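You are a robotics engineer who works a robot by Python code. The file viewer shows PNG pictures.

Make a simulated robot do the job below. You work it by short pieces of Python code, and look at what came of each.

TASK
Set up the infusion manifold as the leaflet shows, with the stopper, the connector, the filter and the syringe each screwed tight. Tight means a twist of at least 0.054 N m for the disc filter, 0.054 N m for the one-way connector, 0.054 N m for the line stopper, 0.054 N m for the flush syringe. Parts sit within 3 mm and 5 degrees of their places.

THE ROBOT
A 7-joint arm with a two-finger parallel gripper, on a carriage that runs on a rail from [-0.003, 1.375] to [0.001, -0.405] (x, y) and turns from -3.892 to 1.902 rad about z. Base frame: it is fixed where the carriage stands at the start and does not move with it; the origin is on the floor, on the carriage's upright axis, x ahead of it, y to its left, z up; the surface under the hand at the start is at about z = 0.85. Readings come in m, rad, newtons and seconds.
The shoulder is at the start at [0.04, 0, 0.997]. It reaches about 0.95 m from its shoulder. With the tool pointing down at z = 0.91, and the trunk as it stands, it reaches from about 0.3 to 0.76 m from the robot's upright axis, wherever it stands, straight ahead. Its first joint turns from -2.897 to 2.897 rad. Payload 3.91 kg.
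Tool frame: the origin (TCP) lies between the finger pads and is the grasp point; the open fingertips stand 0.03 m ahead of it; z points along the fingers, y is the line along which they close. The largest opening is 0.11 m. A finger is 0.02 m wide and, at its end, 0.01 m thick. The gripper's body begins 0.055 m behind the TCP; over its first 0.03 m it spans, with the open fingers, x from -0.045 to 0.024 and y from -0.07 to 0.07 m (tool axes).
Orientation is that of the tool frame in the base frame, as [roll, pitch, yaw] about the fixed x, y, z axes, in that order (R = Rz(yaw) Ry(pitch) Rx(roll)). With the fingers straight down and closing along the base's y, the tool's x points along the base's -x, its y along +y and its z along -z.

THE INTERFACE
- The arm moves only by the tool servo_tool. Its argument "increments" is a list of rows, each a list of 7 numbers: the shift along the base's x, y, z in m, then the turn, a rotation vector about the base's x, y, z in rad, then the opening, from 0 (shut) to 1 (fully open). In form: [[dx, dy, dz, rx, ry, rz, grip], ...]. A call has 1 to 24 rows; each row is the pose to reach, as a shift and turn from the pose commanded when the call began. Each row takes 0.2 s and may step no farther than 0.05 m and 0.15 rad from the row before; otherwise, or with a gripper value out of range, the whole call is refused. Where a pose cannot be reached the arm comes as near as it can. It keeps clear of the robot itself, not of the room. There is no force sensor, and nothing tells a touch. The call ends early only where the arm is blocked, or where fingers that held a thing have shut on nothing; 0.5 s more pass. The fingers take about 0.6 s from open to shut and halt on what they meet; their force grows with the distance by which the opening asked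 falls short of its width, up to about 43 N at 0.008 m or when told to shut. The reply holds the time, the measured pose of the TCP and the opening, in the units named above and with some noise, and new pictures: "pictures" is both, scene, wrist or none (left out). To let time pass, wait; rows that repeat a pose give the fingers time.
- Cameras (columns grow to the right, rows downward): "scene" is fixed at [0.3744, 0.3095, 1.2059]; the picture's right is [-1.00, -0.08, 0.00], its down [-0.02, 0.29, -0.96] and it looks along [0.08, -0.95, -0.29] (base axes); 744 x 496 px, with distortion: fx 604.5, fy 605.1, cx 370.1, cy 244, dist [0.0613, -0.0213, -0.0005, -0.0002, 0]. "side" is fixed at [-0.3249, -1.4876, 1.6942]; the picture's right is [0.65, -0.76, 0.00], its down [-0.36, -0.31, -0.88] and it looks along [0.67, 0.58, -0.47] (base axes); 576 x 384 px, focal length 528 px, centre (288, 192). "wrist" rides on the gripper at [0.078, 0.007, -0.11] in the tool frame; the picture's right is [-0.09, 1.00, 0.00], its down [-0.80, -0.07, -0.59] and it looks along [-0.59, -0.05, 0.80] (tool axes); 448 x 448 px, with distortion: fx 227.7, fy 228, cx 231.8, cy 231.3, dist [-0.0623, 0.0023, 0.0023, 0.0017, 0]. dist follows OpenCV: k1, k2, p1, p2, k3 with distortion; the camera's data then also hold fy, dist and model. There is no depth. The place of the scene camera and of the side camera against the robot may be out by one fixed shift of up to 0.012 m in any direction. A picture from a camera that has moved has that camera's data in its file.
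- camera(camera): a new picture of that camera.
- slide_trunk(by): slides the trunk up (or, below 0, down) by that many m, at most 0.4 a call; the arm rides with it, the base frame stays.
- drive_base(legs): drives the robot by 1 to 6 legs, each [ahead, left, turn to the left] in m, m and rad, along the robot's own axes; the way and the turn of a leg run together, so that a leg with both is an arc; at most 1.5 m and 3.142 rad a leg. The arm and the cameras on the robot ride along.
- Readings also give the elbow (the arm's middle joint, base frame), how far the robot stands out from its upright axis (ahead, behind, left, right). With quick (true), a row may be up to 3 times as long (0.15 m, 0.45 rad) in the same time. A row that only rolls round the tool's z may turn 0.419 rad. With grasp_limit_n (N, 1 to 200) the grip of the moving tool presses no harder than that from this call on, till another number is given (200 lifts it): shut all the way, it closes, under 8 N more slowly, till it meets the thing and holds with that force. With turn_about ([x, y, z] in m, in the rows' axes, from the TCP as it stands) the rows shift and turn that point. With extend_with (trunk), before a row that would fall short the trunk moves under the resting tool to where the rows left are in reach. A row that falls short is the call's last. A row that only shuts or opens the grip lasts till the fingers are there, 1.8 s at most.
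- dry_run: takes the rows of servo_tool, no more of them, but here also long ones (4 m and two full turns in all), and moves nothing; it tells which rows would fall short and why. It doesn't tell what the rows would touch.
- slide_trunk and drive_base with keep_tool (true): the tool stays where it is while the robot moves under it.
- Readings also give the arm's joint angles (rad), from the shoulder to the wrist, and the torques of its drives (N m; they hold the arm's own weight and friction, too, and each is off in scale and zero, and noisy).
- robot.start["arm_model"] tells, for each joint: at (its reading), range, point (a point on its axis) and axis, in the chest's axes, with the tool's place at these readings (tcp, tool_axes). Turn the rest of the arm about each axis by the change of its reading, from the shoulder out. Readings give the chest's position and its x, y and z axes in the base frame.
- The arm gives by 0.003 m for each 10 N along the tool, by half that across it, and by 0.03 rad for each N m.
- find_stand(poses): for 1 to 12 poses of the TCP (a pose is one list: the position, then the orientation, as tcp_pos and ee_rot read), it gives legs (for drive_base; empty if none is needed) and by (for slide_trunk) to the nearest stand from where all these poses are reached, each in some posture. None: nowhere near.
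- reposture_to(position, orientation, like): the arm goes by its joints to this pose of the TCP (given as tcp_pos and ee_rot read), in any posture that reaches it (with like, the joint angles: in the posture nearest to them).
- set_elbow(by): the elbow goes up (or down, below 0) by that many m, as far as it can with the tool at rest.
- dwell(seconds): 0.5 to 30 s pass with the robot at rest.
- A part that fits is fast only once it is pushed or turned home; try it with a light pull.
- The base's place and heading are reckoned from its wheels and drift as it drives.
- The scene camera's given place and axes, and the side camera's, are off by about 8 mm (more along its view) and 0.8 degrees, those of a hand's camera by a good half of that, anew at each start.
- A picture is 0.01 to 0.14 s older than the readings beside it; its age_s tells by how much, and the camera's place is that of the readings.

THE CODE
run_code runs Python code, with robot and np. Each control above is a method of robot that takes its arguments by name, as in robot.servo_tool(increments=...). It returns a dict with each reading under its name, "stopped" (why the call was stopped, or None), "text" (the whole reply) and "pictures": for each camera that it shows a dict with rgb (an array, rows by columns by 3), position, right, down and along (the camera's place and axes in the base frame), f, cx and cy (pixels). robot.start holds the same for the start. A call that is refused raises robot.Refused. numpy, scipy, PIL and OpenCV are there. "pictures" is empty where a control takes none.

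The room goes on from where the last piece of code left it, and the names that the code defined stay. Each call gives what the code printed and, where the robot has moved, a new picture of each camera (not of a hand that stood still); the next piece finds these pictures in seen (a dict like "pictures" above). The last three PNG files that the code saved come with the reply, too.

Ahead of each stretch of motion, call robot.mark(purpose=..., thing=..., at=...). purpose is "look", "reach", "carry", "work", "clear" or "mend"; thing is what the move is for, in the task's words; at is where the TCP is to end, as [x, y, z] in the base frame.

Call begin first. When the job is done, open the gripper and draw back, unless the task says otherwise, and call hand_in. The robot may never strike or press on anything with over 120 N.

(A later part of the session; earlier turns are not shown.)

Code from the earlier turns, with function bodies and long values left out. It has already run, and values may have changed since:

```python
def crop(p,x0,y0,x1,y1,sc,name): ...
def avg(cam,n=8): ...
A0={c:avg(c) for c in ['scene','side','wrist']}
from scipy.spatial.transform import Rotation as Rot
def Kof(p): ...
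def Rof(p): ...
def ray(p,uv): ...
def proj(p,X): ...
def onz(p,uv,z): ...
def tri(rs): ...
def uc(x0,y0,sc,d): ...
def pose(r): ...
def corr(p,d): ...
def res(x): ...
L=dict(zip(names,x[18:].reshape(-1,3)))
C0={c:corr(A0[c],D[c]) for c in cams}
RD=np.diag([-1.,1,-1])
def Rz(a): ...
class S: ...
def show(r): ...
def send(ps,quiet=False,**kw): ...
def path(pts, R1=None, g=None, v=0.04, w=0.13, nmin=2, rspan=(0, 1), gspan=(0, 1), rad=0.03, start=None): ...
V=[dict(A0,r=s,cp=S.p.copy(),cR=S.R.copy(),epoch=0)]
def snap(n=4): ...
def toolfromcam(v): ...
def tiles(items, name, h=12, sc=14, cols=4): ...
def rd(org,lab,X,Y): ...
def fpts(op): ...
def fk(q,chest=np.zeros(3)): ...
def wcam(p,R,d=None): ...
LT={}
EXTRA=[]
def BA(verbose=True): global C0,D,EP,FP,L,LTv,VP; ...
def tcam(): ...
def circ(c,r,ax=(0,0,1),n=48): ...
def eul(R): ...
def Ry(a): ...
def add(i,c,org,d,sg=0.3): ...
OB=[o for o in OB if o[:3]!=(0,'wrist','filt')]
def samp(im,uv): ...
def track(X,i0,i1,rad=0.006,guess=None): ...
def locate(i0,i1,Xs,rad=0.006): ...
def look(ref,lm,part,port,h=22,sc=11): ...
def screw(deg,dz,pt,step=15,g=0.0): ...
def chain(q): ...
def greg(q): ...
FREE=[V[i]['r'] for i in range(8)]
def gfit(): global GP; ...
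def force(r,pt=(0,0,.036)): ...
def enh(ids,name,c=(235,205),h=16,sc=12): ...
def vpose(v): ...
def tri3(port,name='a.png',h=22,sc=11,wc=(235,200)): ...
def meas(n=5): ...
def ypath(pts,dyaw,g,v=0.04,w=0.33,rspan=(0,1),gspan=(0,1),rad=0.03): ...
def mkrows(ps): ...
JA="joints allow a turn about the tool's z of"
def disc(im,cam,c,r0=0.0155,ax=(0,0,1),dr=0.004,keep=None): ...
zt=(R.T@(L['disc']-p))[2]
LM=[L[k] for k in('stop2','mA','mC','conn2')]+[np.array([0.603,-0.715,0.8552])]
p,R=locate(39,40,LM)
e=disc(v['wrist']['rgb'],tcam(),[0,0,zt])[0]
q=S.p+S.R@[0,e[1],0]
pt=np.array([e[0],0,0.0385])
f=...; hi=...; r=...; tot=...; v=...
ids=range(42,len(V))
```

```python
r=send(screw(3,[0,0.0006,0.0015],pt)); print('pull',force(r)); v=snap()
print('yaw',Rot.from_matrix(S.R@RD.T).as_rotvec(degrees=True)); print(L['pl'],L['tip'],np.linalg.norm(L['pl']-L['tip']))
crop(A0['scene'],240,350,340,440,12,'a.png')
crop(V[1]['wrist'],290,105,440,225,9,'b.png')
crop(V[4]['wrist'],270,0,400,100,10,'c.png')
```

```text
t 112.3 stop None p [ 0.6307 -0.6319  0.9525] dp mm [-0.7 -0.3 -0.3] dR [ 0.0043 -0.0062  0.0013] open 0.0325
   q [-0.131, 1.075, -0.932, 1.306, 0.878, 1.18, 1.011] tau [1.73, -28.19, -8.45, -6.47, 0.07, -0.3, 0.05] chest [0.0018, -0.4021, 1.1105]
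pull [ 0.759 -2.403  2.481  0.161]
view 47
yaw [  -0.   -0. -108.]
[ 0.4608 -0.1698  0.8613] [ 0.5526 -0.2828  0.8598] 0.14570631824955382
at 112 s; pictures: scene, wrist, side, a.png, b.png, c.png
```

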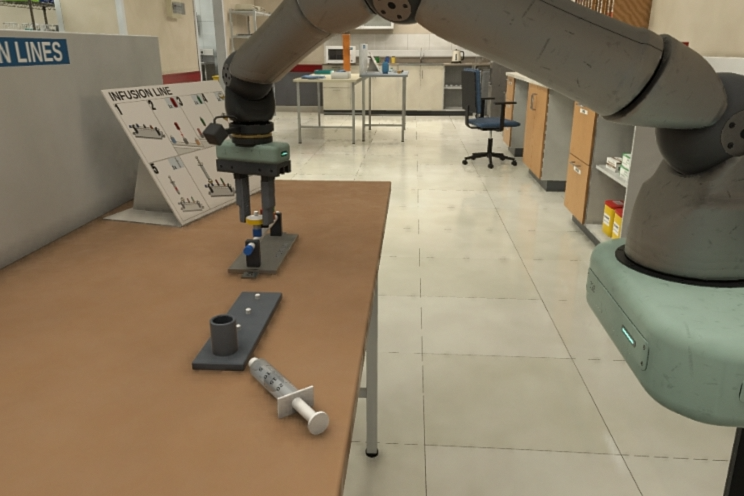

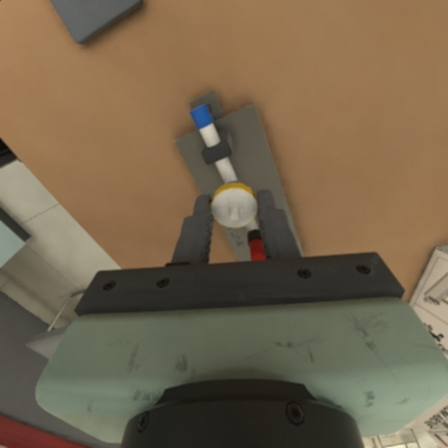

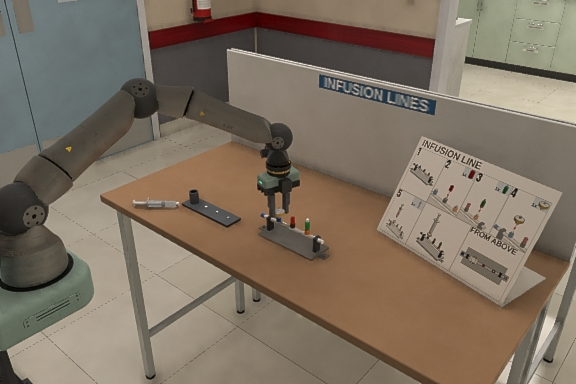

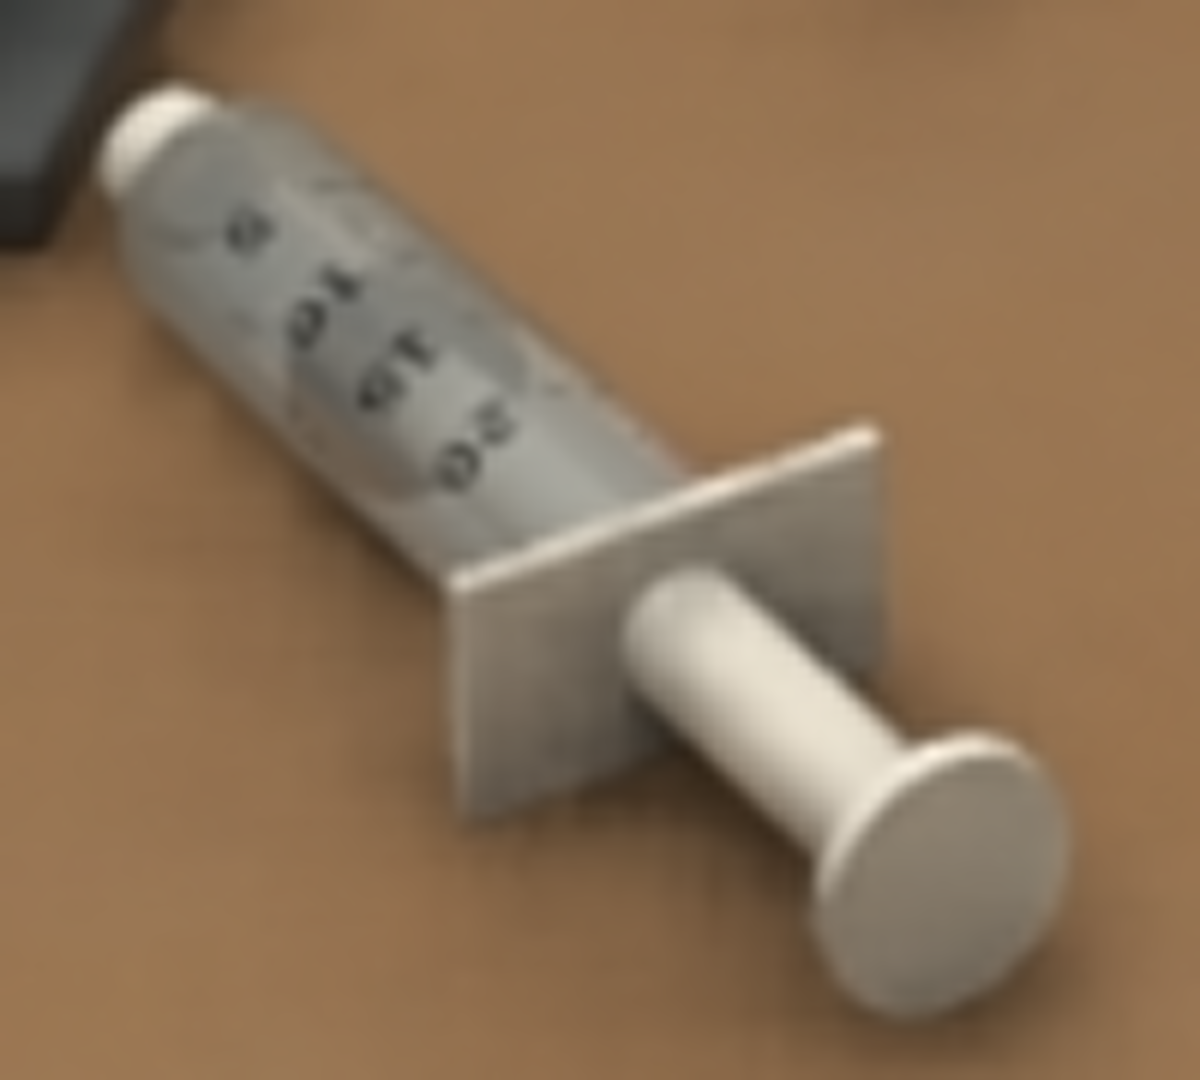

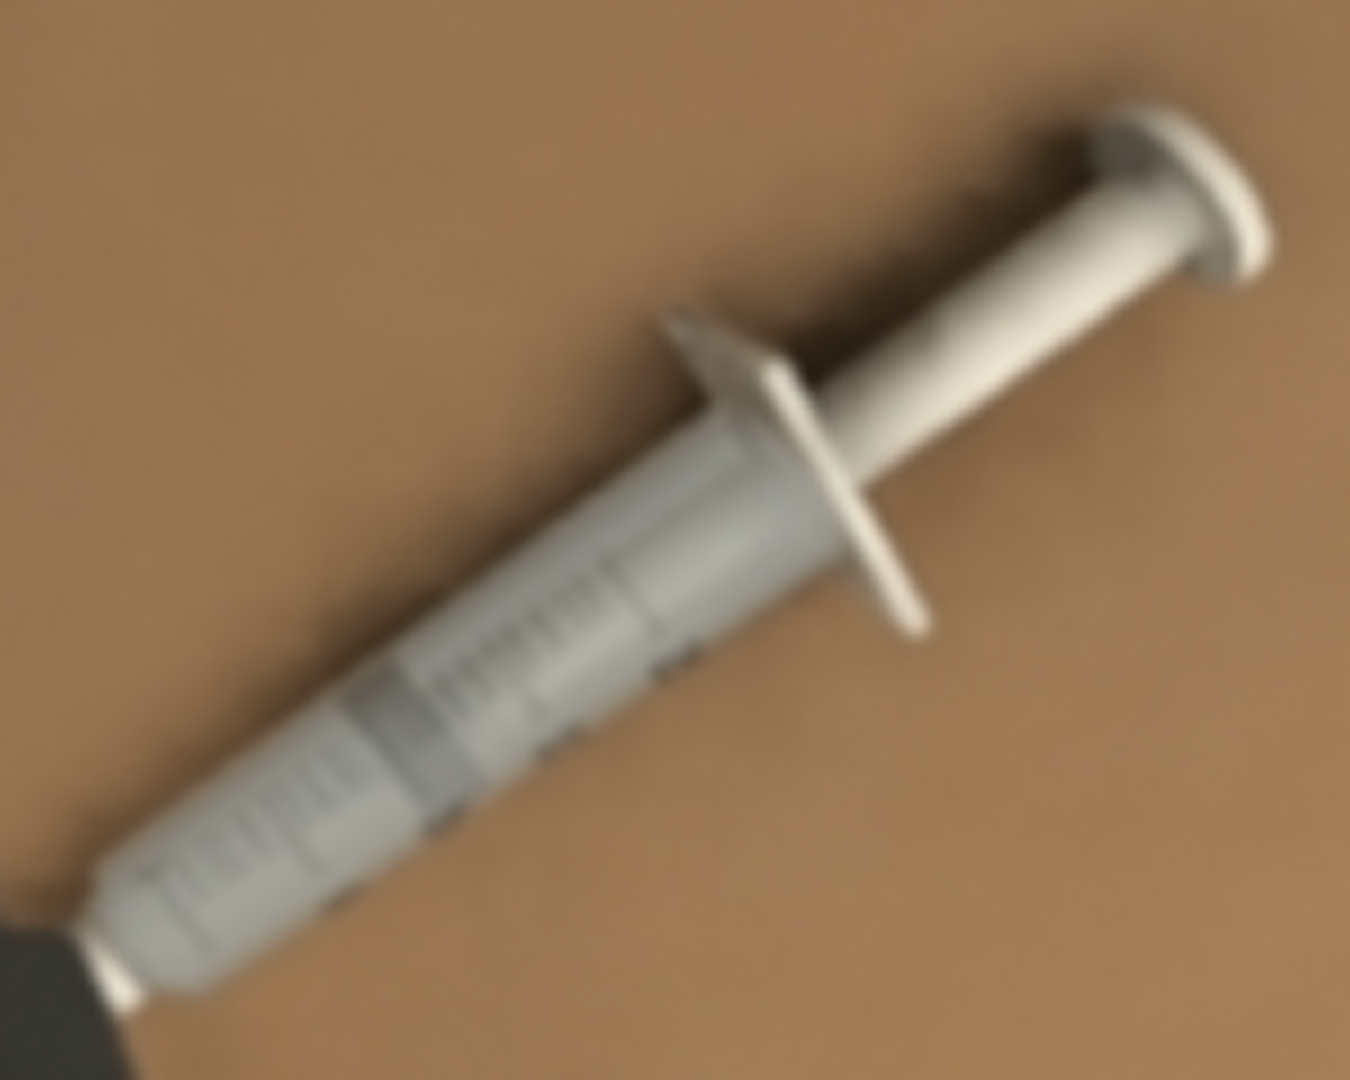

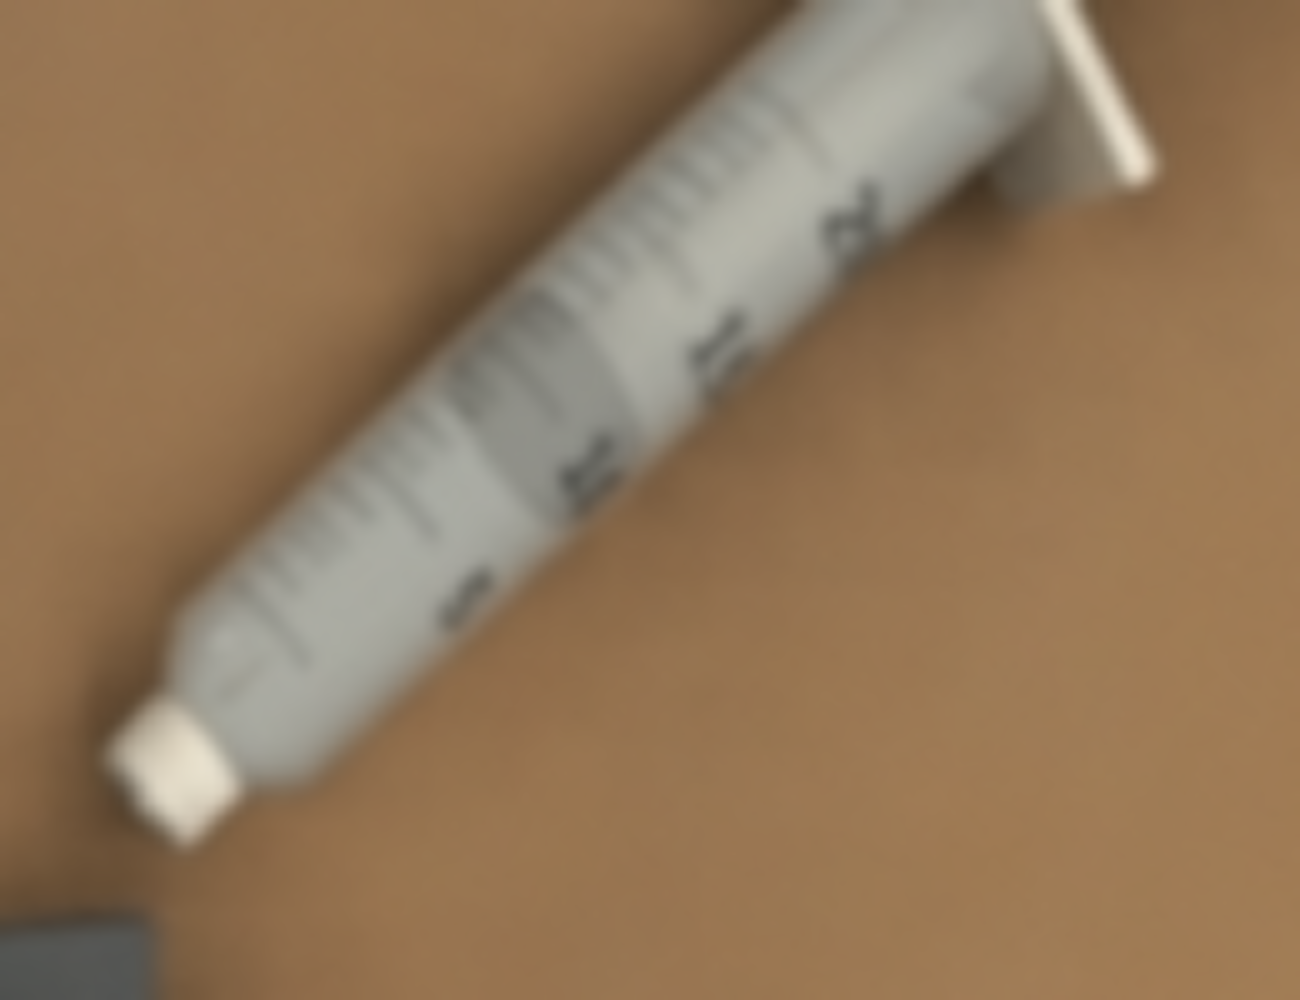

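```python
a=uc(240,350,12,dict(fl1=(874,430),fl2=(450,587),fl3=(466,823),fl4=(886,666)))
b=uc(290,105,9,dict(fl1=(772,360),fl2=(922,637),fl4=(664,310)))
c4=uc(270,0,10,dict(fl2=(1143,182),fl3=(1022,222),tip=(145,805)))
for k in ('fl1','fl2','fl3','fl4'): L[k]=onz(C0['scene'],a[k],0.873 if k<'fl3' else 0.849)
for i,c_,d in ((0,'scene',a),(1,'wrist',b),(4,'wrist',c4)):
    for k in d: OB.append((i,c_,k,d[k],0.4))
BA(False)
for k in ('fl1','fl2','fl3','fl4','pl','tip'): print(k,L[k])
fc=np.mean([L[k] for k in ('fl1','fl2','fl3','fl4')],0); n=np.linalg.norm
print('flange',fc,n(L['fl1']-L['fl2']),n(L['fl1']-L['fl4']),'tip-fl',n(L['tip']-fc),'fl-pl',n(L['pl']-fc))
u=(L['tip']-L['pl'])/n(L['tip']-L['pl']); print(u,np.degrees(np.arctan2(u[1],u[0])),(L['tip']-fc)/n(L['tip']-fc))
cw=wcam(*VP[4]); e=uc(270,0,10,dict(a=(400,400),b=(600,522),c=(103,760),d=(188,850),e=(240,795),f=(315,783)))
for k in e:
    o,d=ray(cw,e[k]); m=np.cross(d,u); m/=n(m); X=onz(cw,e[k],0.8605); print(k,(o-L['tip'])@m,(L['tip']-X)@u)
print(S.last['joint angles'],S.last['chest position'])
```

```text
cost 79.81114722490676 HE [-0.0011  0.0028 -0.0098  0.0051  0.0033  0.0039] sd [0.0002 0.0003 0.0004 0.0015 0.0012 0.0013] ep [ 0.0023  0.0009 -0.0002 -0.0017] fp [-0.0001 -0.0006  0.0006]
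black [ 0.6326 -0.6831  0.918 ] [0.2  0.2  0.45]
blue [ 0.6324 -0.6312  0.918 ] [0.2  0.23 0.46]
conn [ 0.59   -0.3444  0.8925] [0.38 0.46 0.61]
cup [ 0.5916 -0.3084  0.8985] [0.5  0.53 0.67]
filt [ 0.7338 -0.6439  0.8783] [0.28 0.27 0.64]
orange [ 0.6328 -0.7351  0.9179] [0.23 0.22 0.47]
stop [ 0.4896 -0.3509  0.8671] [0.51 0.61 0.66]
cb [0.0013 0.0001 0.0396]
fb [ 0.0002 -0.      0.0385]
sb [0.0005 0.0003 0.0363]
fl1 [ 0.4729 -0.2175  0.8715]
fl2 [ 0.5043 -0.1923  0.8713]
fl3 [ 0.5042 -0.1924  0.8489]
fl4 [ 0.4732 -0.2178  0.8486]
pl [ 0.4608 -0.1698  0.8613]
tip [ 0.5514 -0.2816  0.8614]
flange [ 0.4886 -0.205   0.8601] 0.04025161581445798 0.022840781933575832 tip-fl 0.0990989228695476 fl-pl 0.044944016121918444
[ 0.6297 -0.7768  0.0004] -50.971545152125074 [ 0.6337 -0.7735  0.0131]
a 0.010783448484988389 0.0400066734848059
b -0.010766227881080778 0.04907752957555546
c 0.006133123365571922 -0.00044719500981922703
d -0.00635064005392187 0.0009754165037773773
e -0.005984098877065798 0.008028032947113814
f -0.01032040439287434 0.014430913585373122
[-0.131, 1.075, -0.932, 1.306, 0.878, 1.18, 1.011] [0.0018, -0.4021, 1.1105]
at 112 s; pictures: none, as the robot has not moved
```

```python
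def simik(q,ps,chest,start=None,sub=4):
    q=np.array(q,float); out=[]; Rc=Rz(np.degrees(-0.0065)); pp,RR=start or (S.p,S.R)
    for p1_,R1_,_ in ps:
        rv=Rot.from_matrix(R1_@RR.T).as_rotvec()
        for t in np.arange(1,sub+1)/sub:
            p=Rc.T@(pp+(p1_-pp)*t-chest); R=Rc.T@Rot.from_rotvec(rv*t).as_matrix()@RR
            for it in range(4):
                ax,pts,tcp,Rt=chain(q); J=np.r_[np.cross(ax,tcp-pts).T,ax.T]
                e=np.r_[p-tcp,Rot.from_matrix(R@Rt.T).as_rotvec()]; q=q+J.T@np.linalg.solve(J@J.T+1e-6*np.eye(6),e)
        out.append(q.copy()); pp,RR=p1_,R1_
    return np.array(out)
# check against the filter's first stroke
v=V[40]; ps=[(v['cp'],Rz(-a)@v['cR'],0) for a in np.arange(15,331,15)]
print(simik(v['r']['joint angles'],ps,np.array(v['r']['chest position']),(v['cp'],v['cR']))[-1],V[41]['r']['joint angles'])
u=(L['tip']-L['pl']); u[2]=0; u/=n(u); az=np.degrees(np.arctan2(u[1],u[0]))
L['fport']=L['blue']+[0,0,0.0235]
TH=45
G=L['tip']-u*0.060; G[2]=0.860
Rg=Rz(az+180)@Ry(TH)@RD; print(Rg)
gt=np.array([0,0,0.027]); pg=G-Rg@gt; tipT=Rg.T@(G+u*0.06-pg); print(pg,tipT)
def Rs(a): return Rz(a-180)@Ry(TH-90)@RD
print(Rs(175)@Rg.T@u)
for cz in (1.111,1.0,0.93):
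    ch=np.array([0.001,-0.403,cz]); q0=simik(S.last['joint angles'],[(S.p,S.R,0)],ch)[-1]
    p_a=path([S.p+[0,0,.06],[0.55,-0.4,1.01]],R1=RD,w=.14); p_b=path([pg+[0,0,.08],pg],R1=Rg,w=.14,start=p_a[-1])
    ph=L['fport']-Rs(175)@tipT
    p_c=path([pg+[0,0,.15],ph+[0,0,.05],ph],R1=Rs(175),w=.14,start=p_b[-1],rspan=(.1,.9))
    p_d=[(L['fport']-Rs(a)@tipT,Rs(a),0) for a in np.arange(168,55,-7)]
    Q=simik(q0,p_a+p_b+p_c+p_d,ch); i=len(p_a)+len(p_b); j=i+len(p_c)
    print(cz,'pick',Q[i-1],'max step carry',np.abs(np.diff(Q[i-1:j],axis=0)).max(0)); print(np.round(Q[j-1::2],2))
```

```text
[-0.2097  1.1892 -1.1422  1.3001  1.0701  1.2953  2.4615] [-0.206, 1.192, -1.141, 1.297, 1.066, 1.295, 2.459]
[[ 0.4453 -0.7768  0.4453]
 [-0.5493 -0.6297 -0.5493]
 [ 0.7071  0.     -0.7071]]
[ 0.5016 -0.2202  0.8791] [ 0.0424 -0.      0.0694]
[ 0. -0. -1.]
1.111 pick [-1.1747  0.9405 -0.617   1.9399 -0.6343  0.5153 -0.9172] max step carry [0.2287 0.0897 0.1861 0.0443 0.1274 0.0658 0.0672]
[[ 0.97  0.62  0.65  1.94  0.65 -0.06 -1.14]
 [ 0.75  0.55  0.46  1.97  0.88 -0.2  -1.05]
 [ 0.53  0.53  0.3   1.95  1.23 -0.34 -1.11]
 [ 0.44  0.56  0.28  1.89  1.52 -0.54 -1.16]
 [ 0.38  0.62  0.29  1.79  1.72 -0.75 -1.14]
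 [ 0.33  0.69  0.29  1.66  1.87 -0.95 -1.09]
 [ 0.29  0.77  0.28  1.49  2.01 -1.15 -1.04]
 [ 0.26  0.87  0.26  1.3   2.13 -1.34 -0.99]
 [ 0.24  0.98  0.24  1.08  2.23 -1.54 -0.92]]
1.0 pick [-1.1159  0.6427 -0.5443  1.9656 -0.7409  0.735  -0.9989] max step carry [0.1065 0.0698 0.053  0.04   0.1659 0.065  0.1375]
[[ 0.08  0.38 -0.46  1.85  1.2   0.45 -1.36]
 [-0.13  0.38 -0.61  1.88  1.06  0.28 -0.97]
 [-0.47  0.51 -0.99  1.86  0.89  0.28 -0.49]
 [-0.67  0.76 -1.28  1.8   0.85  0.42 -0.09]
 [-0.71  0.99 -1.46  1.7   0.82  0.63  0.26]
 [-0.68  1.15 -1.56  1.57  0.76  0.86  0.57]
 [-0.61  1.26 -1.62  1.4   0.71  1.1   0.84]
 [-0.5   1.32 -1.65  1.2   0.67  1.35  1.09]
 [-0.37  1.34 -1.66  0.96  0.66  1.6   1.32]]
0.93 pick [-1.0923  0.4898 -0.5093  1.9352 -0.7485  0.8814 -1.0979] max step carry [0.0877 0.0566 0.0438 0.0408 0.1484 0.068  0.1131]
[[-0.11  0.33 -0.71  1.75  1.    0.59 -1.11]
 [-0.34  0.35 -0.88  1.78  0.82  0.44 -0.7 ]
 [-0.59  0.48 -1.16  1.76  0.69  0.44 -0.29]
 [-0.71  0.69 -1.37  1.7   0.66  0.56  0.04]
 [-0.72  0.88 -1.5   1.6   0.65  0.74  0.34]
 [-0.67  1.03 -1.58  1.46  0.62  0.95  0.61]
 [-0.58  1.13 -1.62  1.29  0.59  1.19  0.86]
 [-0.46  1.2  -1.64  1.08  0.57  1.44  1.09]
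 [-0.3   1.23 -1.64  0.8   0.57  1.71  1.32]]
at 112 s; pictures: none, as the robot has not moved
```

```python
robot.mark(purpose='clear',thing='disc filter',at=list(map(float,S.p+[0,0,0.04])))
r=send([(S.p,S.R,0.045)],quiet=True); FREE.append(r); v=snap()
gt=np.array([0,0,0.028]); pg=G-Rg@gt; tipT=Rg.T@(G+u*0.06-pg)
robot.mark(purpose='reach',thing='flush syringe',at=list(map(float,pg)))
ps=ypath([S.p+[0,0,0.06],pg+[0.005,-0.02,0.13],pg+[0.0005,0.0008,0.04]],az+180+108,0.045,w=0.25,rspan=(0.04,0.92),rad=0.04)
N=len(ps); ps2=[]
for i,(p,R,g) in enumerate(ps):
    t=np.clip((i-N*0.45)/(N*0.55-1.5),0,1); t=t*t*(3-2*t); ps2.append((p,R@RD.T@Ry(TH*t)@RD,g))
print(np.abs(ps2[-1][1]-Rg).max()); Q=simik(r['joint angles'],ps2,np.array(r['chest position'])); print(Q[-1],np.abs(np.diff(Q,axis=0)).max(0))
d=robot.dry_run(increments=mkrows(ps2))['text']; print(N,d); assert 'every row' in d
r=send(ps2,quick=True); FREE.append(r)
v=snap(); p,R=vpose(v); cw=wcam(p,R)
o1=tiles([(v['wrist']['rgb'],proj(cw,L[k]),k) for k in ['tip','fl1','fl2','tC','tD','cup']]+[(v[c]['rgb'],proj(C0[c],L['fport']),c) for c in ('scene','side')],'a.png',h=14,sc=12)
```

```text
view 48
3.3306690738754696e-15
[-1.1439  0.8189 -0.5777  1.9608 -0.7065  0.5987 -0.9198] [0.1188 0.0904 0.0535 0.1022 0.1894 0.1839 0.2092]
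20 every row is in reach
t 118.1 stop None p [ 0.5014 -0.2161  0.9206] dp mm [-0.3  2.7  0.8] dR [-0.0014  0.004  -0.0043] open 0.0451
   q [-1.159, 0.831, -0.595, 1.95, -0.67, 0.6, -0.949] tau [0.44, -21.84, -4.22, -4.77, -0.11, 0.74, -0.17] chest [0.0009, -0.4036, 1.1122]
view 49
at 118 s; pictures: scene, wrist, side, a.png
```

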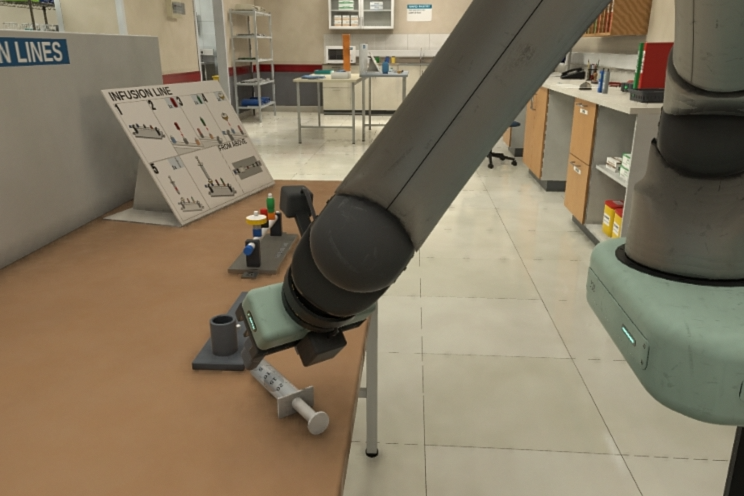

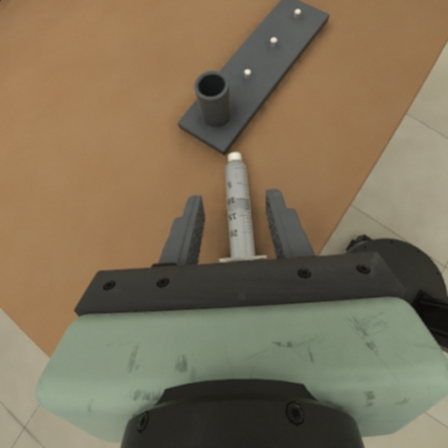

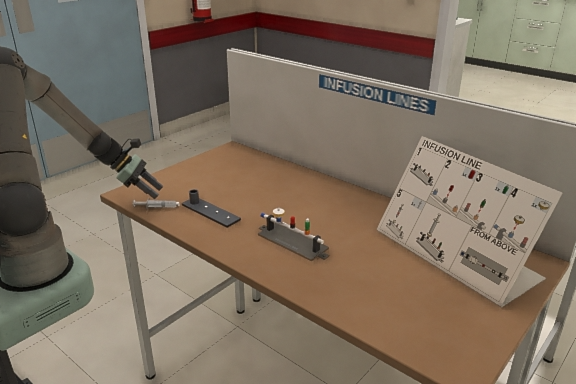

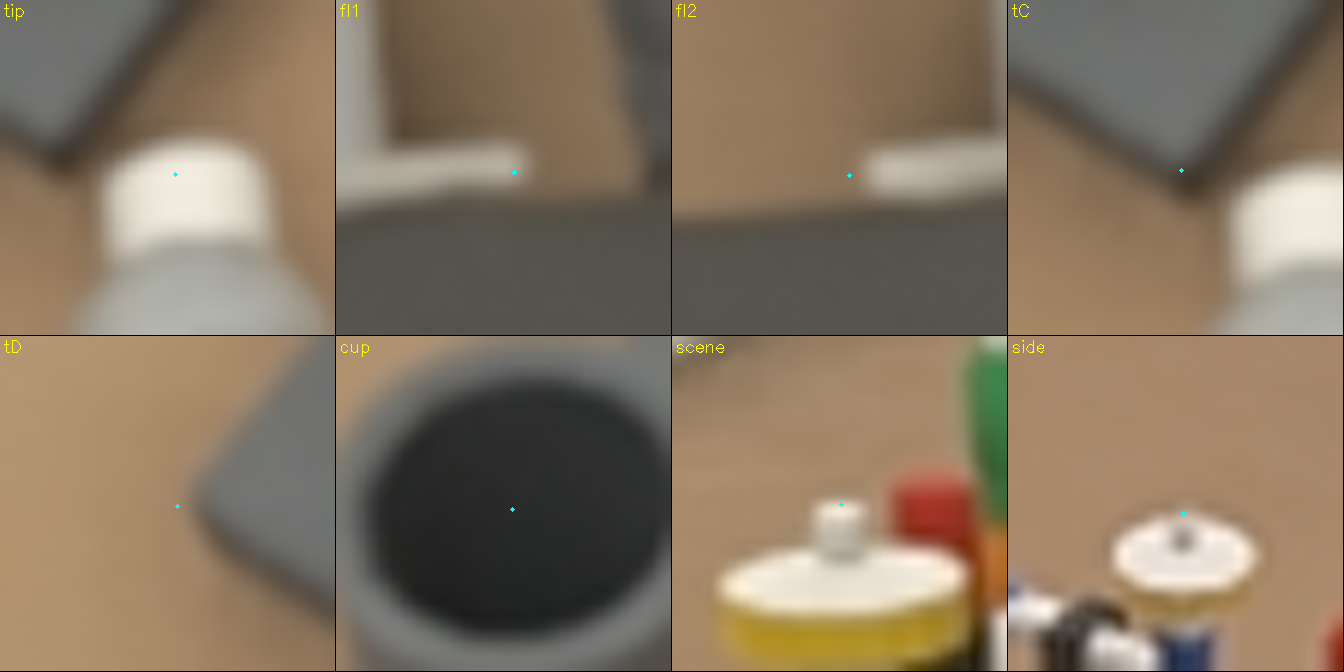

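```python
add(49,'wrist',o1,dict(tip=(184,175),fl1=(528,165),fl2=(864,174),tC=(1188,174),tD=(193,498),cup=(524,508)),0.45)
BA(False); p,R=VP[49]; off=p-S.p; print('off',off,Rot.from_matrix(R@S.R.T).as_rotvec())
u=(L['tip']-L['pl']); u[2]=0; u/=n(u); G=L['tip']-u*0.06; G[2]=0.860; print(G,np.degrees(np.arctan2(u[1],u[0])),L['fl3'],L['fl4'])
pg=G-Rg@gt-off*[1,1,0.5]
r=send(path([pg+[0,0,0.015],pg],g=0.036,v=0.018)); print(force(r))
v=snap(); p,R=vpose(v)
axp=np.array([gt+Rg.T@u*d for d in (0.06,0.03,0,-0.039,-0.084)])
o1=tiles([(v['wrist']['rgb'],(232,180),'w',proj(tcam(),axp)),(v['side']['rgb'],proj(C0['side'],G),'d',[])],'a.png',h=70,sc=5,cols=2)
```

```text
cost 81.89243651798 HE [-0.0012  0.0028 -0.0098  0.0054  0.0036  0.0037] sd [0.0002 0.0003 0.0004 0.0015 0.0012 0.0012] ep [ 0.0017 -0.0001 -0.0002 -0.0007] fp [-0.     -0.0009  0.0006]
black [ 0.6326 -0.6832  0.918 ] [0.19 0.2  0.43]
blue [ 0.6324 -0.6312  0.918 ] [0.2  0.23 0.44]
conn [ 0.5897 -0.3448  0.8926] [0.33 0.37 0.54]
cup [ 0.5912 -0.3088  0.8986] [0.39 0.39 0.55]
filt [ 0.7338 -0.6439  0.8782] [0.28 0.27 0.62]
orange [ 0.6329 -0.7352  0.9179] [0.23 0.22 0.45]
stop [ 0.4894 -0.3513  0.8672] [0.42 0.48 0.62]
cb [0.0014 0.0001 0.0396]
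fb [ 0.0002 -0.      0.0385]
sb [0.0005 0.0003 0.0363]
off [0.     0.0011 0.0005] [-0.0017  0.0026 -0.0025]
[ 0.5132 -0.2354  0.86  ] -50.87934037232038 [ 0.5037 -0.1929  0.849 ] [ 0.4728 -0.2184  0.8487]
t 119.5 stop None p [ 0.5001 -0.2215  0.8818] dp mm [-0.6 -0.3  2.3] dR [-0.0014  0.004  -0.0043] open 0.0355
   q [-1.152, 0.925, -0.588, 1.941, -0.675, 0.536, -0.887] tau [0.3, -22.11, -4.82, -4.05, -0.1, 0.83, -0.15] chest [0.0008, -0.4036, 1.1122]
[-0.211 -0.527  0.023 -0.057]
view 50
at 120 s; pictures: scene, wrist, side, a.png
```

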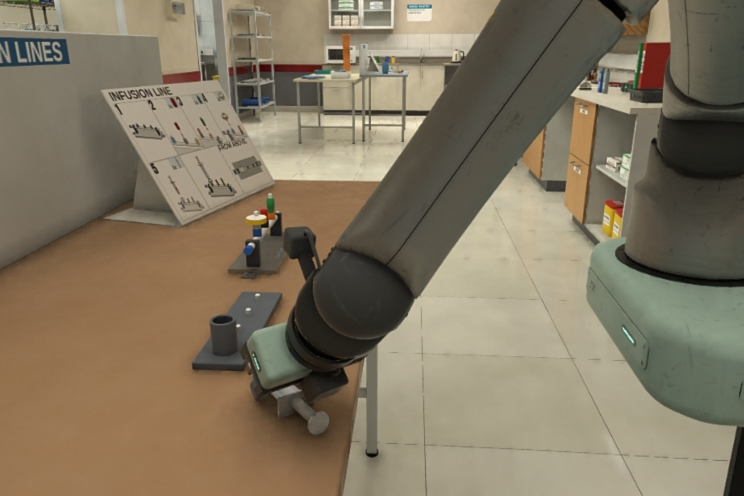

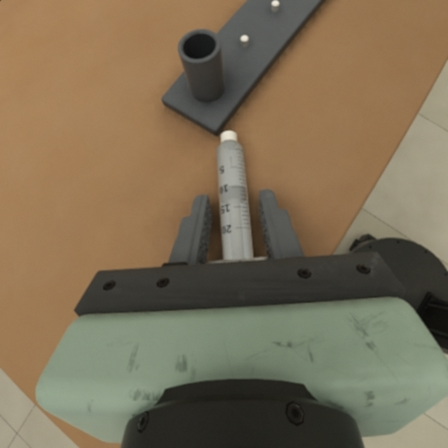

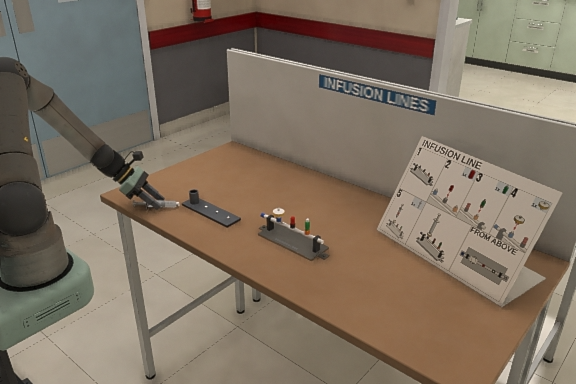

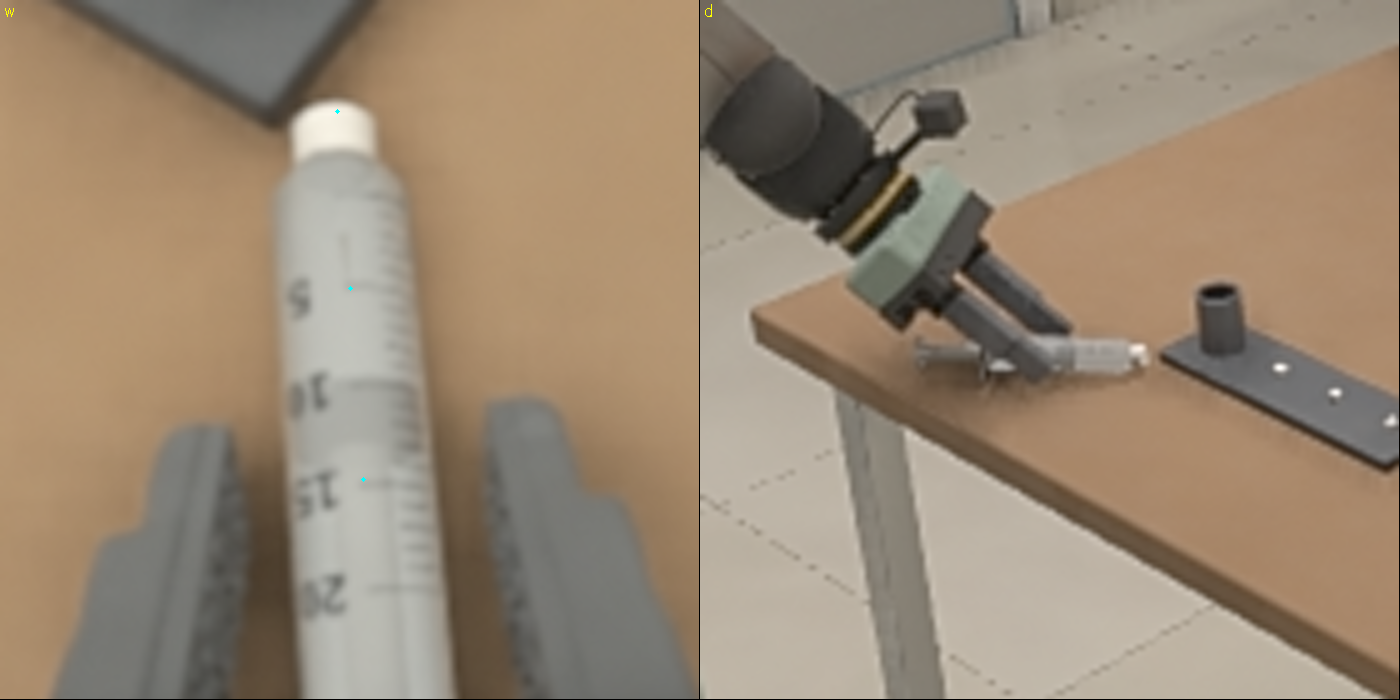

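```python
FREE.append(r)
r=send([(S.p,S.R,0.0)],grasp_limit_n=20); print(force(r)); v=snap()
assert 0.019<r['opening']<0.024
L['fport']=L['blue']+[0,0,0.0227]
AZ=178; R1_=Rs(AZ); ph=L['fport']+[0.0003,0.0005,0.018]-R1_@tipT
robot.mark(purpose='carry',thing='flush syringe',at=list(map(float,ph-[0,0,0.02])))
ps=path([S.p+[0,0,.15],ph+[-0.01,0.05,.035],ph],R1=R1_,g=0.0,w=.135,v=0.038,rspan=(.08,.85),rad=0.06)
print(np.array([p+R@tipT for p,R,_ in ps]))
Q=simik(r['joint angles'],ps,np.array(r['chest position'])); print(Q[-1],np.abs(np.diff(Q,axis=0)).max(0))
d=robot.dry_run(increments=mkrows(ps[:24]))['text']; print(len(ps),d); assert 'every row' in d
```

```text
t 121.0 stop None p [ 0.5001 -0.2215  0.8817] dp mm [-0.6 -0.3  2.2] dR [-0.0034  0.0032 -0.003 ] open 0.02
   q [-1.152, 0.925, -0.588, 1.943, -0.675, 0.534, -0.887] tau [0.18, -21.74, -4.94, -3.98, -0.12, 0.86, -0.12] chest [0.0008, -0.4036, 1.1122]
[ 0.017 -0.73  -0.202 -0.027]
view 51
[[ 0.551  -0.2832  0.8766]
 [ 0.5505 -0.2834  0.9067]
 [ 0.5458 -0.2857  0.9259]
 [ 0.5411 -0.2874  0.9447]
 [ 0.5373 -0.2914  0.9629]
 [ 0.5356 -0.3013  0.9785]
 [ 0.5362 -0.3174  0.9879]
 [ 0.5381 -0.3366  0.99  ]
 [ 0.5407 -0.356   0.9883]
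 [ 0.5437 -0.3746  0.9864]
 [ 0.5472 -0.3926  0.9847]
 [ 0.5513 -0.41    0.9832]
 [ 0.556  -0.4269  0.982 ]
 [ 0.5612 -0.4434  0.9812]
 [ 0.5671 -0.4595  0.9808]
 [ 0.5736 -0.4754  0.981 ]
 [ 0.5808 -0.4911  0.9817]
 [ 0.5885 -0.5068  0.983 ]
 [ 0.5969 -0.5226  0.9848]
 [ 0.6057 -0.5386  0.9872]
 [ 0.615  -0.555   0.9886]
 [ 0.6242 -0.5901  0.9838]
 [ 0.6299 -0.6171  0.9683]
 [ 0.6327 -0.6307  0.9587]]
[ 0.9881  0.59    0.6576  1.9214  0.5412  0.0229 -1.0564] [0.2444 0.0763 0.2097 0.0665 0.1274 0.0606 0.0691]
24 every row is in reach
at 121 s; pictures: scene, wrist, side
```

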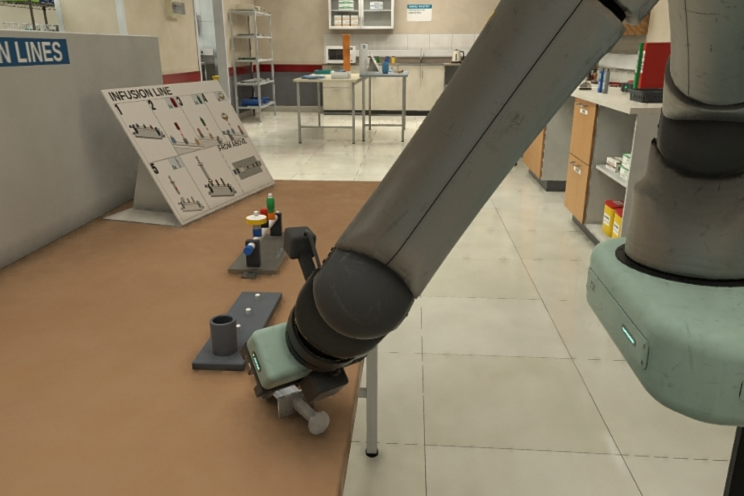

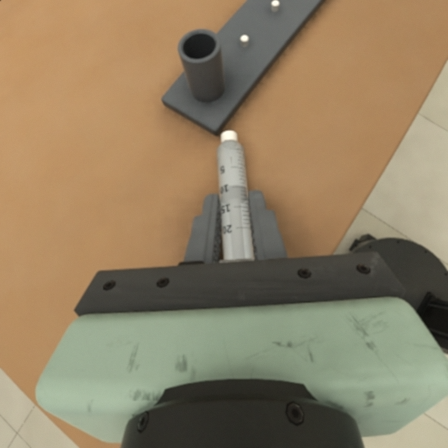

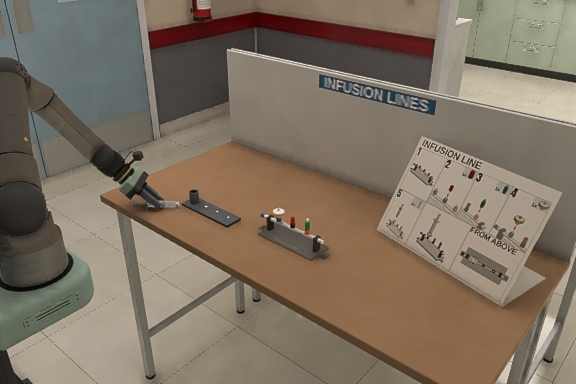

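```python
r=send(ps); print(force(r))
v=snap(8); p,R=vpose(v); cw=wcam(p,R)
aT=Rg.T@u; axp=np.array([gt+aT*d for d in (0.06,0.03,0,-0.039,-0.084)])
o1=tiles([(v['wrist']['rgb'],proj(cw,L['fport']),'fport'),(v['wrist']['rgb'],proj(tcam(),tipT),'tipw'),(V[51]['wrist']['rgb'],proj(tcam(),tipT),'tip0'),(v['wrist']['rgb'],proj(cw,L['conn2']),'conn2')]+[(v['wrist']['rgb'],proj(cw,L[k]),k) for k in ('mA','mB','mC','stop2')]+[(v[c]['rgb'],proj(C0[c],X),c+k) for c in ('scene','side') for k,X in (('P',L['fport']),('T',p+R@tipT))],'a.png',h=14,sc=12)
o2=tiles([(v[c]['rgb'],proj(C0[c],p+R@gt),c,proj(C0[c],p+axp@R.T)) for c in ('scene','side')],'b.png',h=58,sc=6,cols=2)
```

```text
t 126.3 stop None p [ 0.6106 -0.6313  1.0385] dp mm [-2.3 -1.3 -0. ] dR [ 0.0025 -0.0017  0.0039] open 0.02
   q [1.007, 0.593, 0.672, 1.923, 0.546, 0.028, -1.073] tau [-0.34, -20.08, 4.06, -7.01, 0.28, -0.21, -0.06] chest [0.0007, -0.4036, 1.112]
[ 0.917  0.037 -0.19   0.075]
view 52
at 126 s; pictures: scene, wrist, side, a.png, b.png
```

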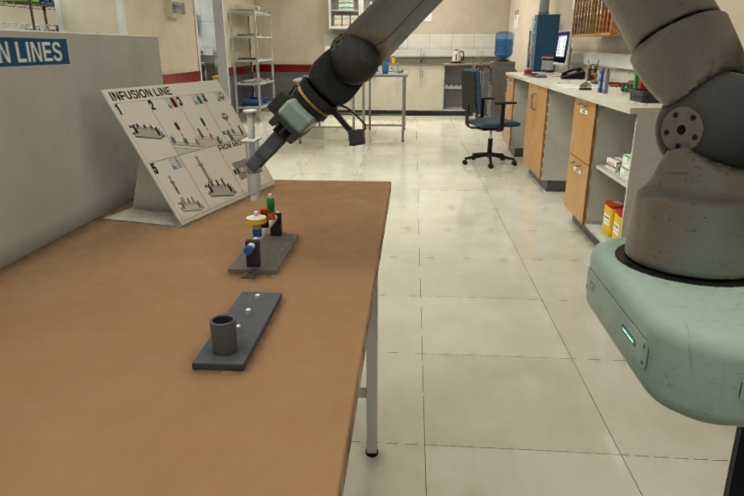

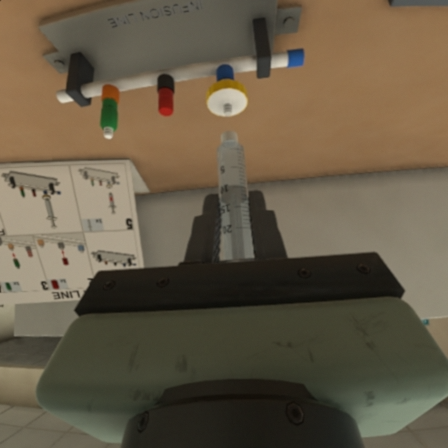

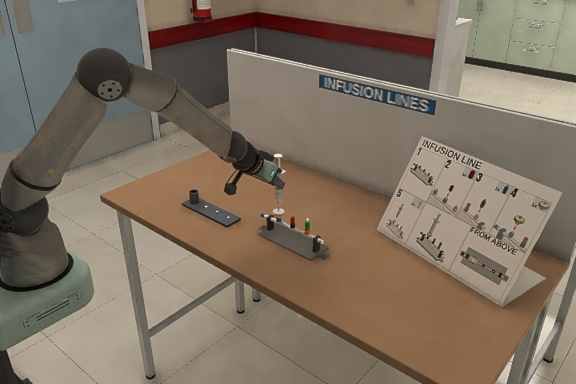

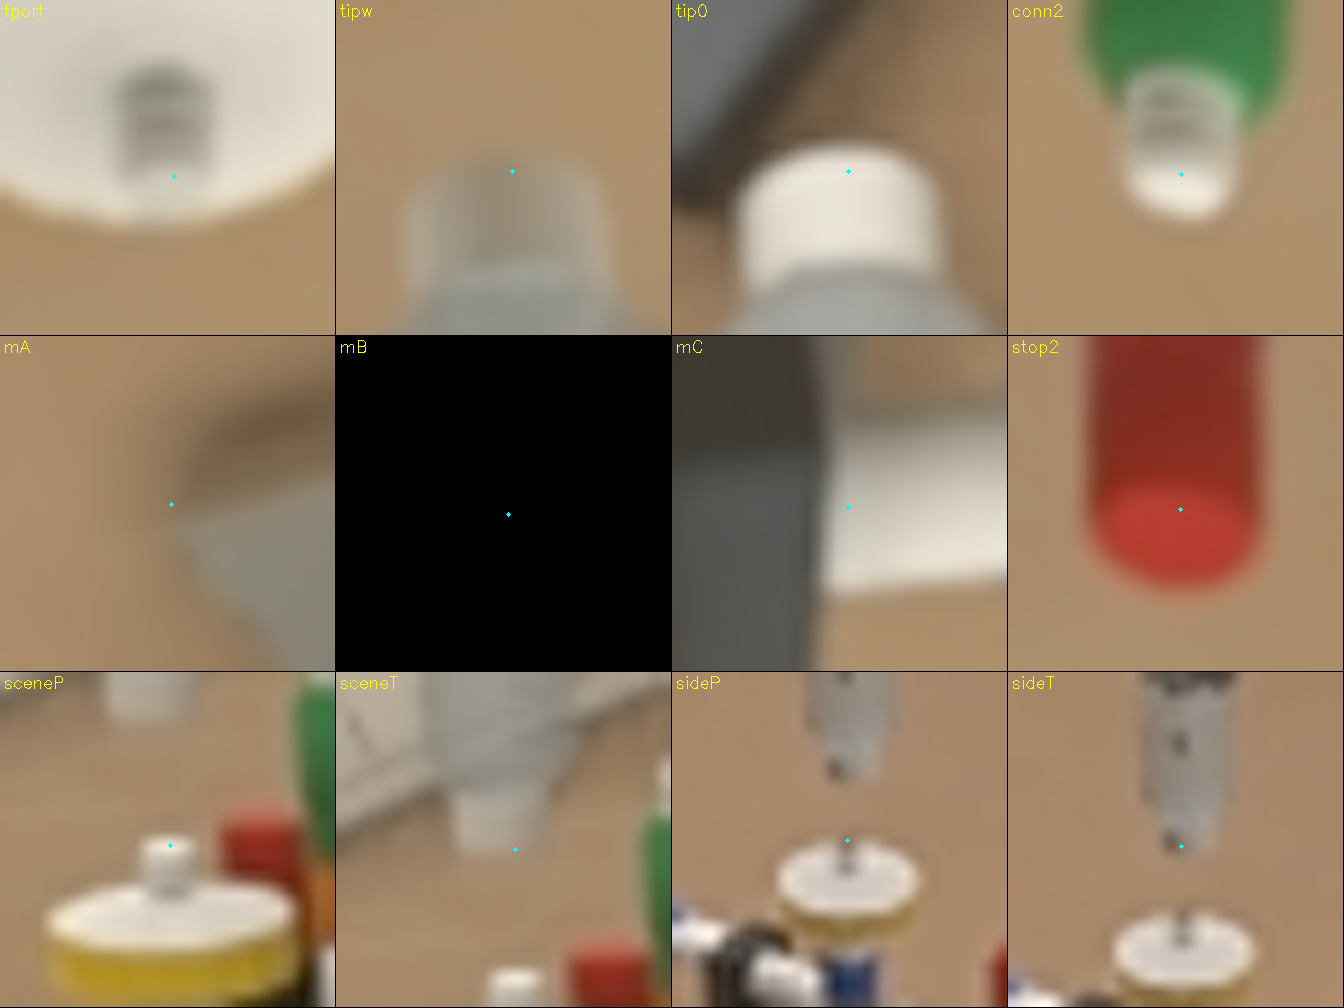

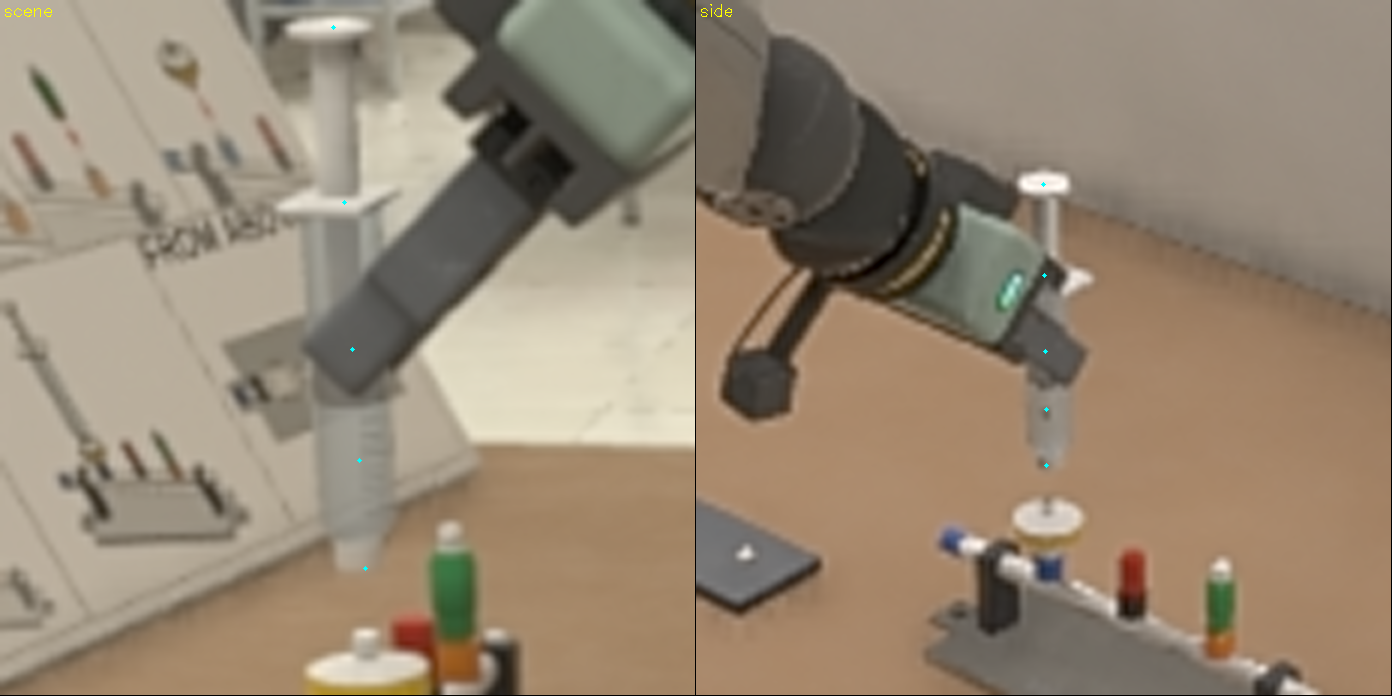

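```python
FREE.append(r)
add(52,'wrist',o1,dict(fport=(166,192),conn2=(1181,192),stop2=(1176,533)),0.3); add(52,'wrist',o1,dict(mA=(169,522)),0.5)
OB+=[(52,'scene','fport',rd(o1,'sceneP',168,846),.25),(52,'side','fport',rd(o1,'sideP',847,842),.3),(52,'scene','conn2',rd(o2,'scene',449,527),.3),(52,'scene','stop2',rd(o2,'scene',415,623),.4)]
for a_,b_ in (('fport','blue'),('conn2','orange'),('stop2','black')): EXTRA.append(lambda Ld,a_=a_,b_=b_:(Ld[a_]-Ld[b_])[:2]/0.0002)
LT['sy']=(tipT,np.array([.002,.0005,.002])); LT['sp']=(gt-aT*0.084,np.array([.002,.0007,.002]))
nT=np.array([aT[2],0,-aT[0]]); ed=np.array(rd(o1,'tipw',506,148)); cen=ed-proj(tcam(),tipT+nT*0.006)+proj(tcam(),tipT); cen[0]=rd(o1,'tipw',505,195)[0]; print(cen,proj(tcam(),tipT))
OB+=[(52,'wrist','sy',tuple(cen),.3),(52,'scene','sy',rd(o1,'sceneT',498,848),.25),(52,'side','sy',rd(o1,'sideT',1190,844),.5),(52,'scene','sp',rd(o2,'scene',328,26),.25),(52,'side','sp',rd(o2,'side',1044,184),.25)]
BA(False); p,R=VP[52]; tp=p+R@LTv['sy']; top=p+R@LTv['sp']
print('fport',L['fport'],L['conn2'],L['stop2']); print('tool off',p-S.p,Rot.from_matrix(R@S.R.T).as_rotvec(),'port-tip',L['fport']-tp,'axis',top-tp)
```

```text
[228.625  134.3843] [229.2221 131.7608]
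cost 87.50026650873394 HE [-0.0011  0.0029 -0.0101  0.0053  0.0034  0.0043] sd [0.0002 0.0003 0.0004 0.0015 0.0011 0.0012] ep [ 0.0015 -0.0006 -0.0001 -0.0001] fp [-0.0001 -0.0012  0.0007]
black [ 0.6326 -0.6833  0.9184] [0.19 0.19 0.39]
blue [ 0.6324 -0.6313  0.9184] [0.19 0.2  0.39]
conn [ 0.5896 -0.3448  0.8929] [0.32 0.35 0.52]
cup [ 0.5911 -0.3088  0.8989] [0.39 0.38 0.53]
filt [ 0.7338 -0.644   0.8786] [0.27 0.25 0.59]
orange [ 0.6329 -0.7352  0.9183] [0.22 0.21 0.41]
stop [ 0.4893 -0.3514  0.8675] [0.41 0.47 0.6 ]
cb [0.0015 0.0002 0.0393]
fb [ 0.0002 -0.      0.0383]
sb [0.0006 0.0003 0.036 ]
sp [-0.0608  0.0002 -0.0312]
sy [ 0.0403 -0.0005  0.0717]
fport [ 0.6324 -0.6314  0.9412] [ 0.6329 -0.7352  0.9465] [ 0.6326 -0.6833  0.9307]
tool off [-0.0012 -0.0006 -0.0002] [ 0.0027 -0.0008  0.0034] port-tip [-0.0015  0.0003 -0.018 ] axis [-0.0014  0.0004  0.1442]
at 126 s; pictures: none, as the robot has not moved
```

```python
sy=LTv['sy'].copy(); a_=(top-tp)/n(top-tp); dR=Rot.from_rotvec(np.cross(a_,[0,0,1])*[0.5,1,1]).as_matrix(); R2=dR@S.R
tc=S.p+S.R@sy+(L['fport']-tp)+[0,0,0.004]
r=send(path([tc-R2@sy],R1=R2,v=0.008)); FREE.append(r); gfit(); print(force(r,sy))
LM=[L['stop2'],L['conn2'],L['mA'],L['fport']+[-0.004,0.014,-0.0106],L['fport']+[-0.004,-0.014,-0.0106],np.array([0.603,-0.715,0.8552])]
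v=snap(8); p,R=locate(52,53,LM,rad=0.005); print('port-tip',L['fport']-(p+R@sy))
o1=tri3('fport',wc=(228,128))
```

```text
t 127.3 stop None p [ 0.6108 -0.6304  1.0251] dp mm [-1.4 -0.6  0.3] dR [ 0.0001 -0.0016  0.0054] open 0.02
   q [0.998, 0.616, 0.667, 1.929, 0.538, 0.005, -1.075] tau [0.08, -19.98, 4.32, -7.15, 0.23, -0.13, -0.11] chest [0.0008, -0.4036, 1.112]
[ 3.7783  1.7075  0.5729  0.0019  0.2128 -1.4447  0.2268 -0.7948  0.2052  0.2529 -0.1104] [0.2714 0.3698 0.151  0.2226 0.0373 0.0655 0.0311]
[ 0.748  0.046 -0.556  0.   ]
view 53
ncc [np.float64(0.959), np.float64(0.991), np.float64(0.995), np.float64(0.999), np.float64(0.993), np.float64(0.981)]
res px [-0.14  0.08  0.11  0.21 -0.1  -0.13 -0.05  0.07  0.09 -0.3   0.12  0.09] tool [ 0.6112 -0.6291  1.0258] vs cmd [-0.95  0.71  1.09] [-0.0012 -0.0005  0.0036]
port-tip [-0.0002 -0.001  -0.0053]
at 127 s; pictures: scene, wrist, side, a.png
```

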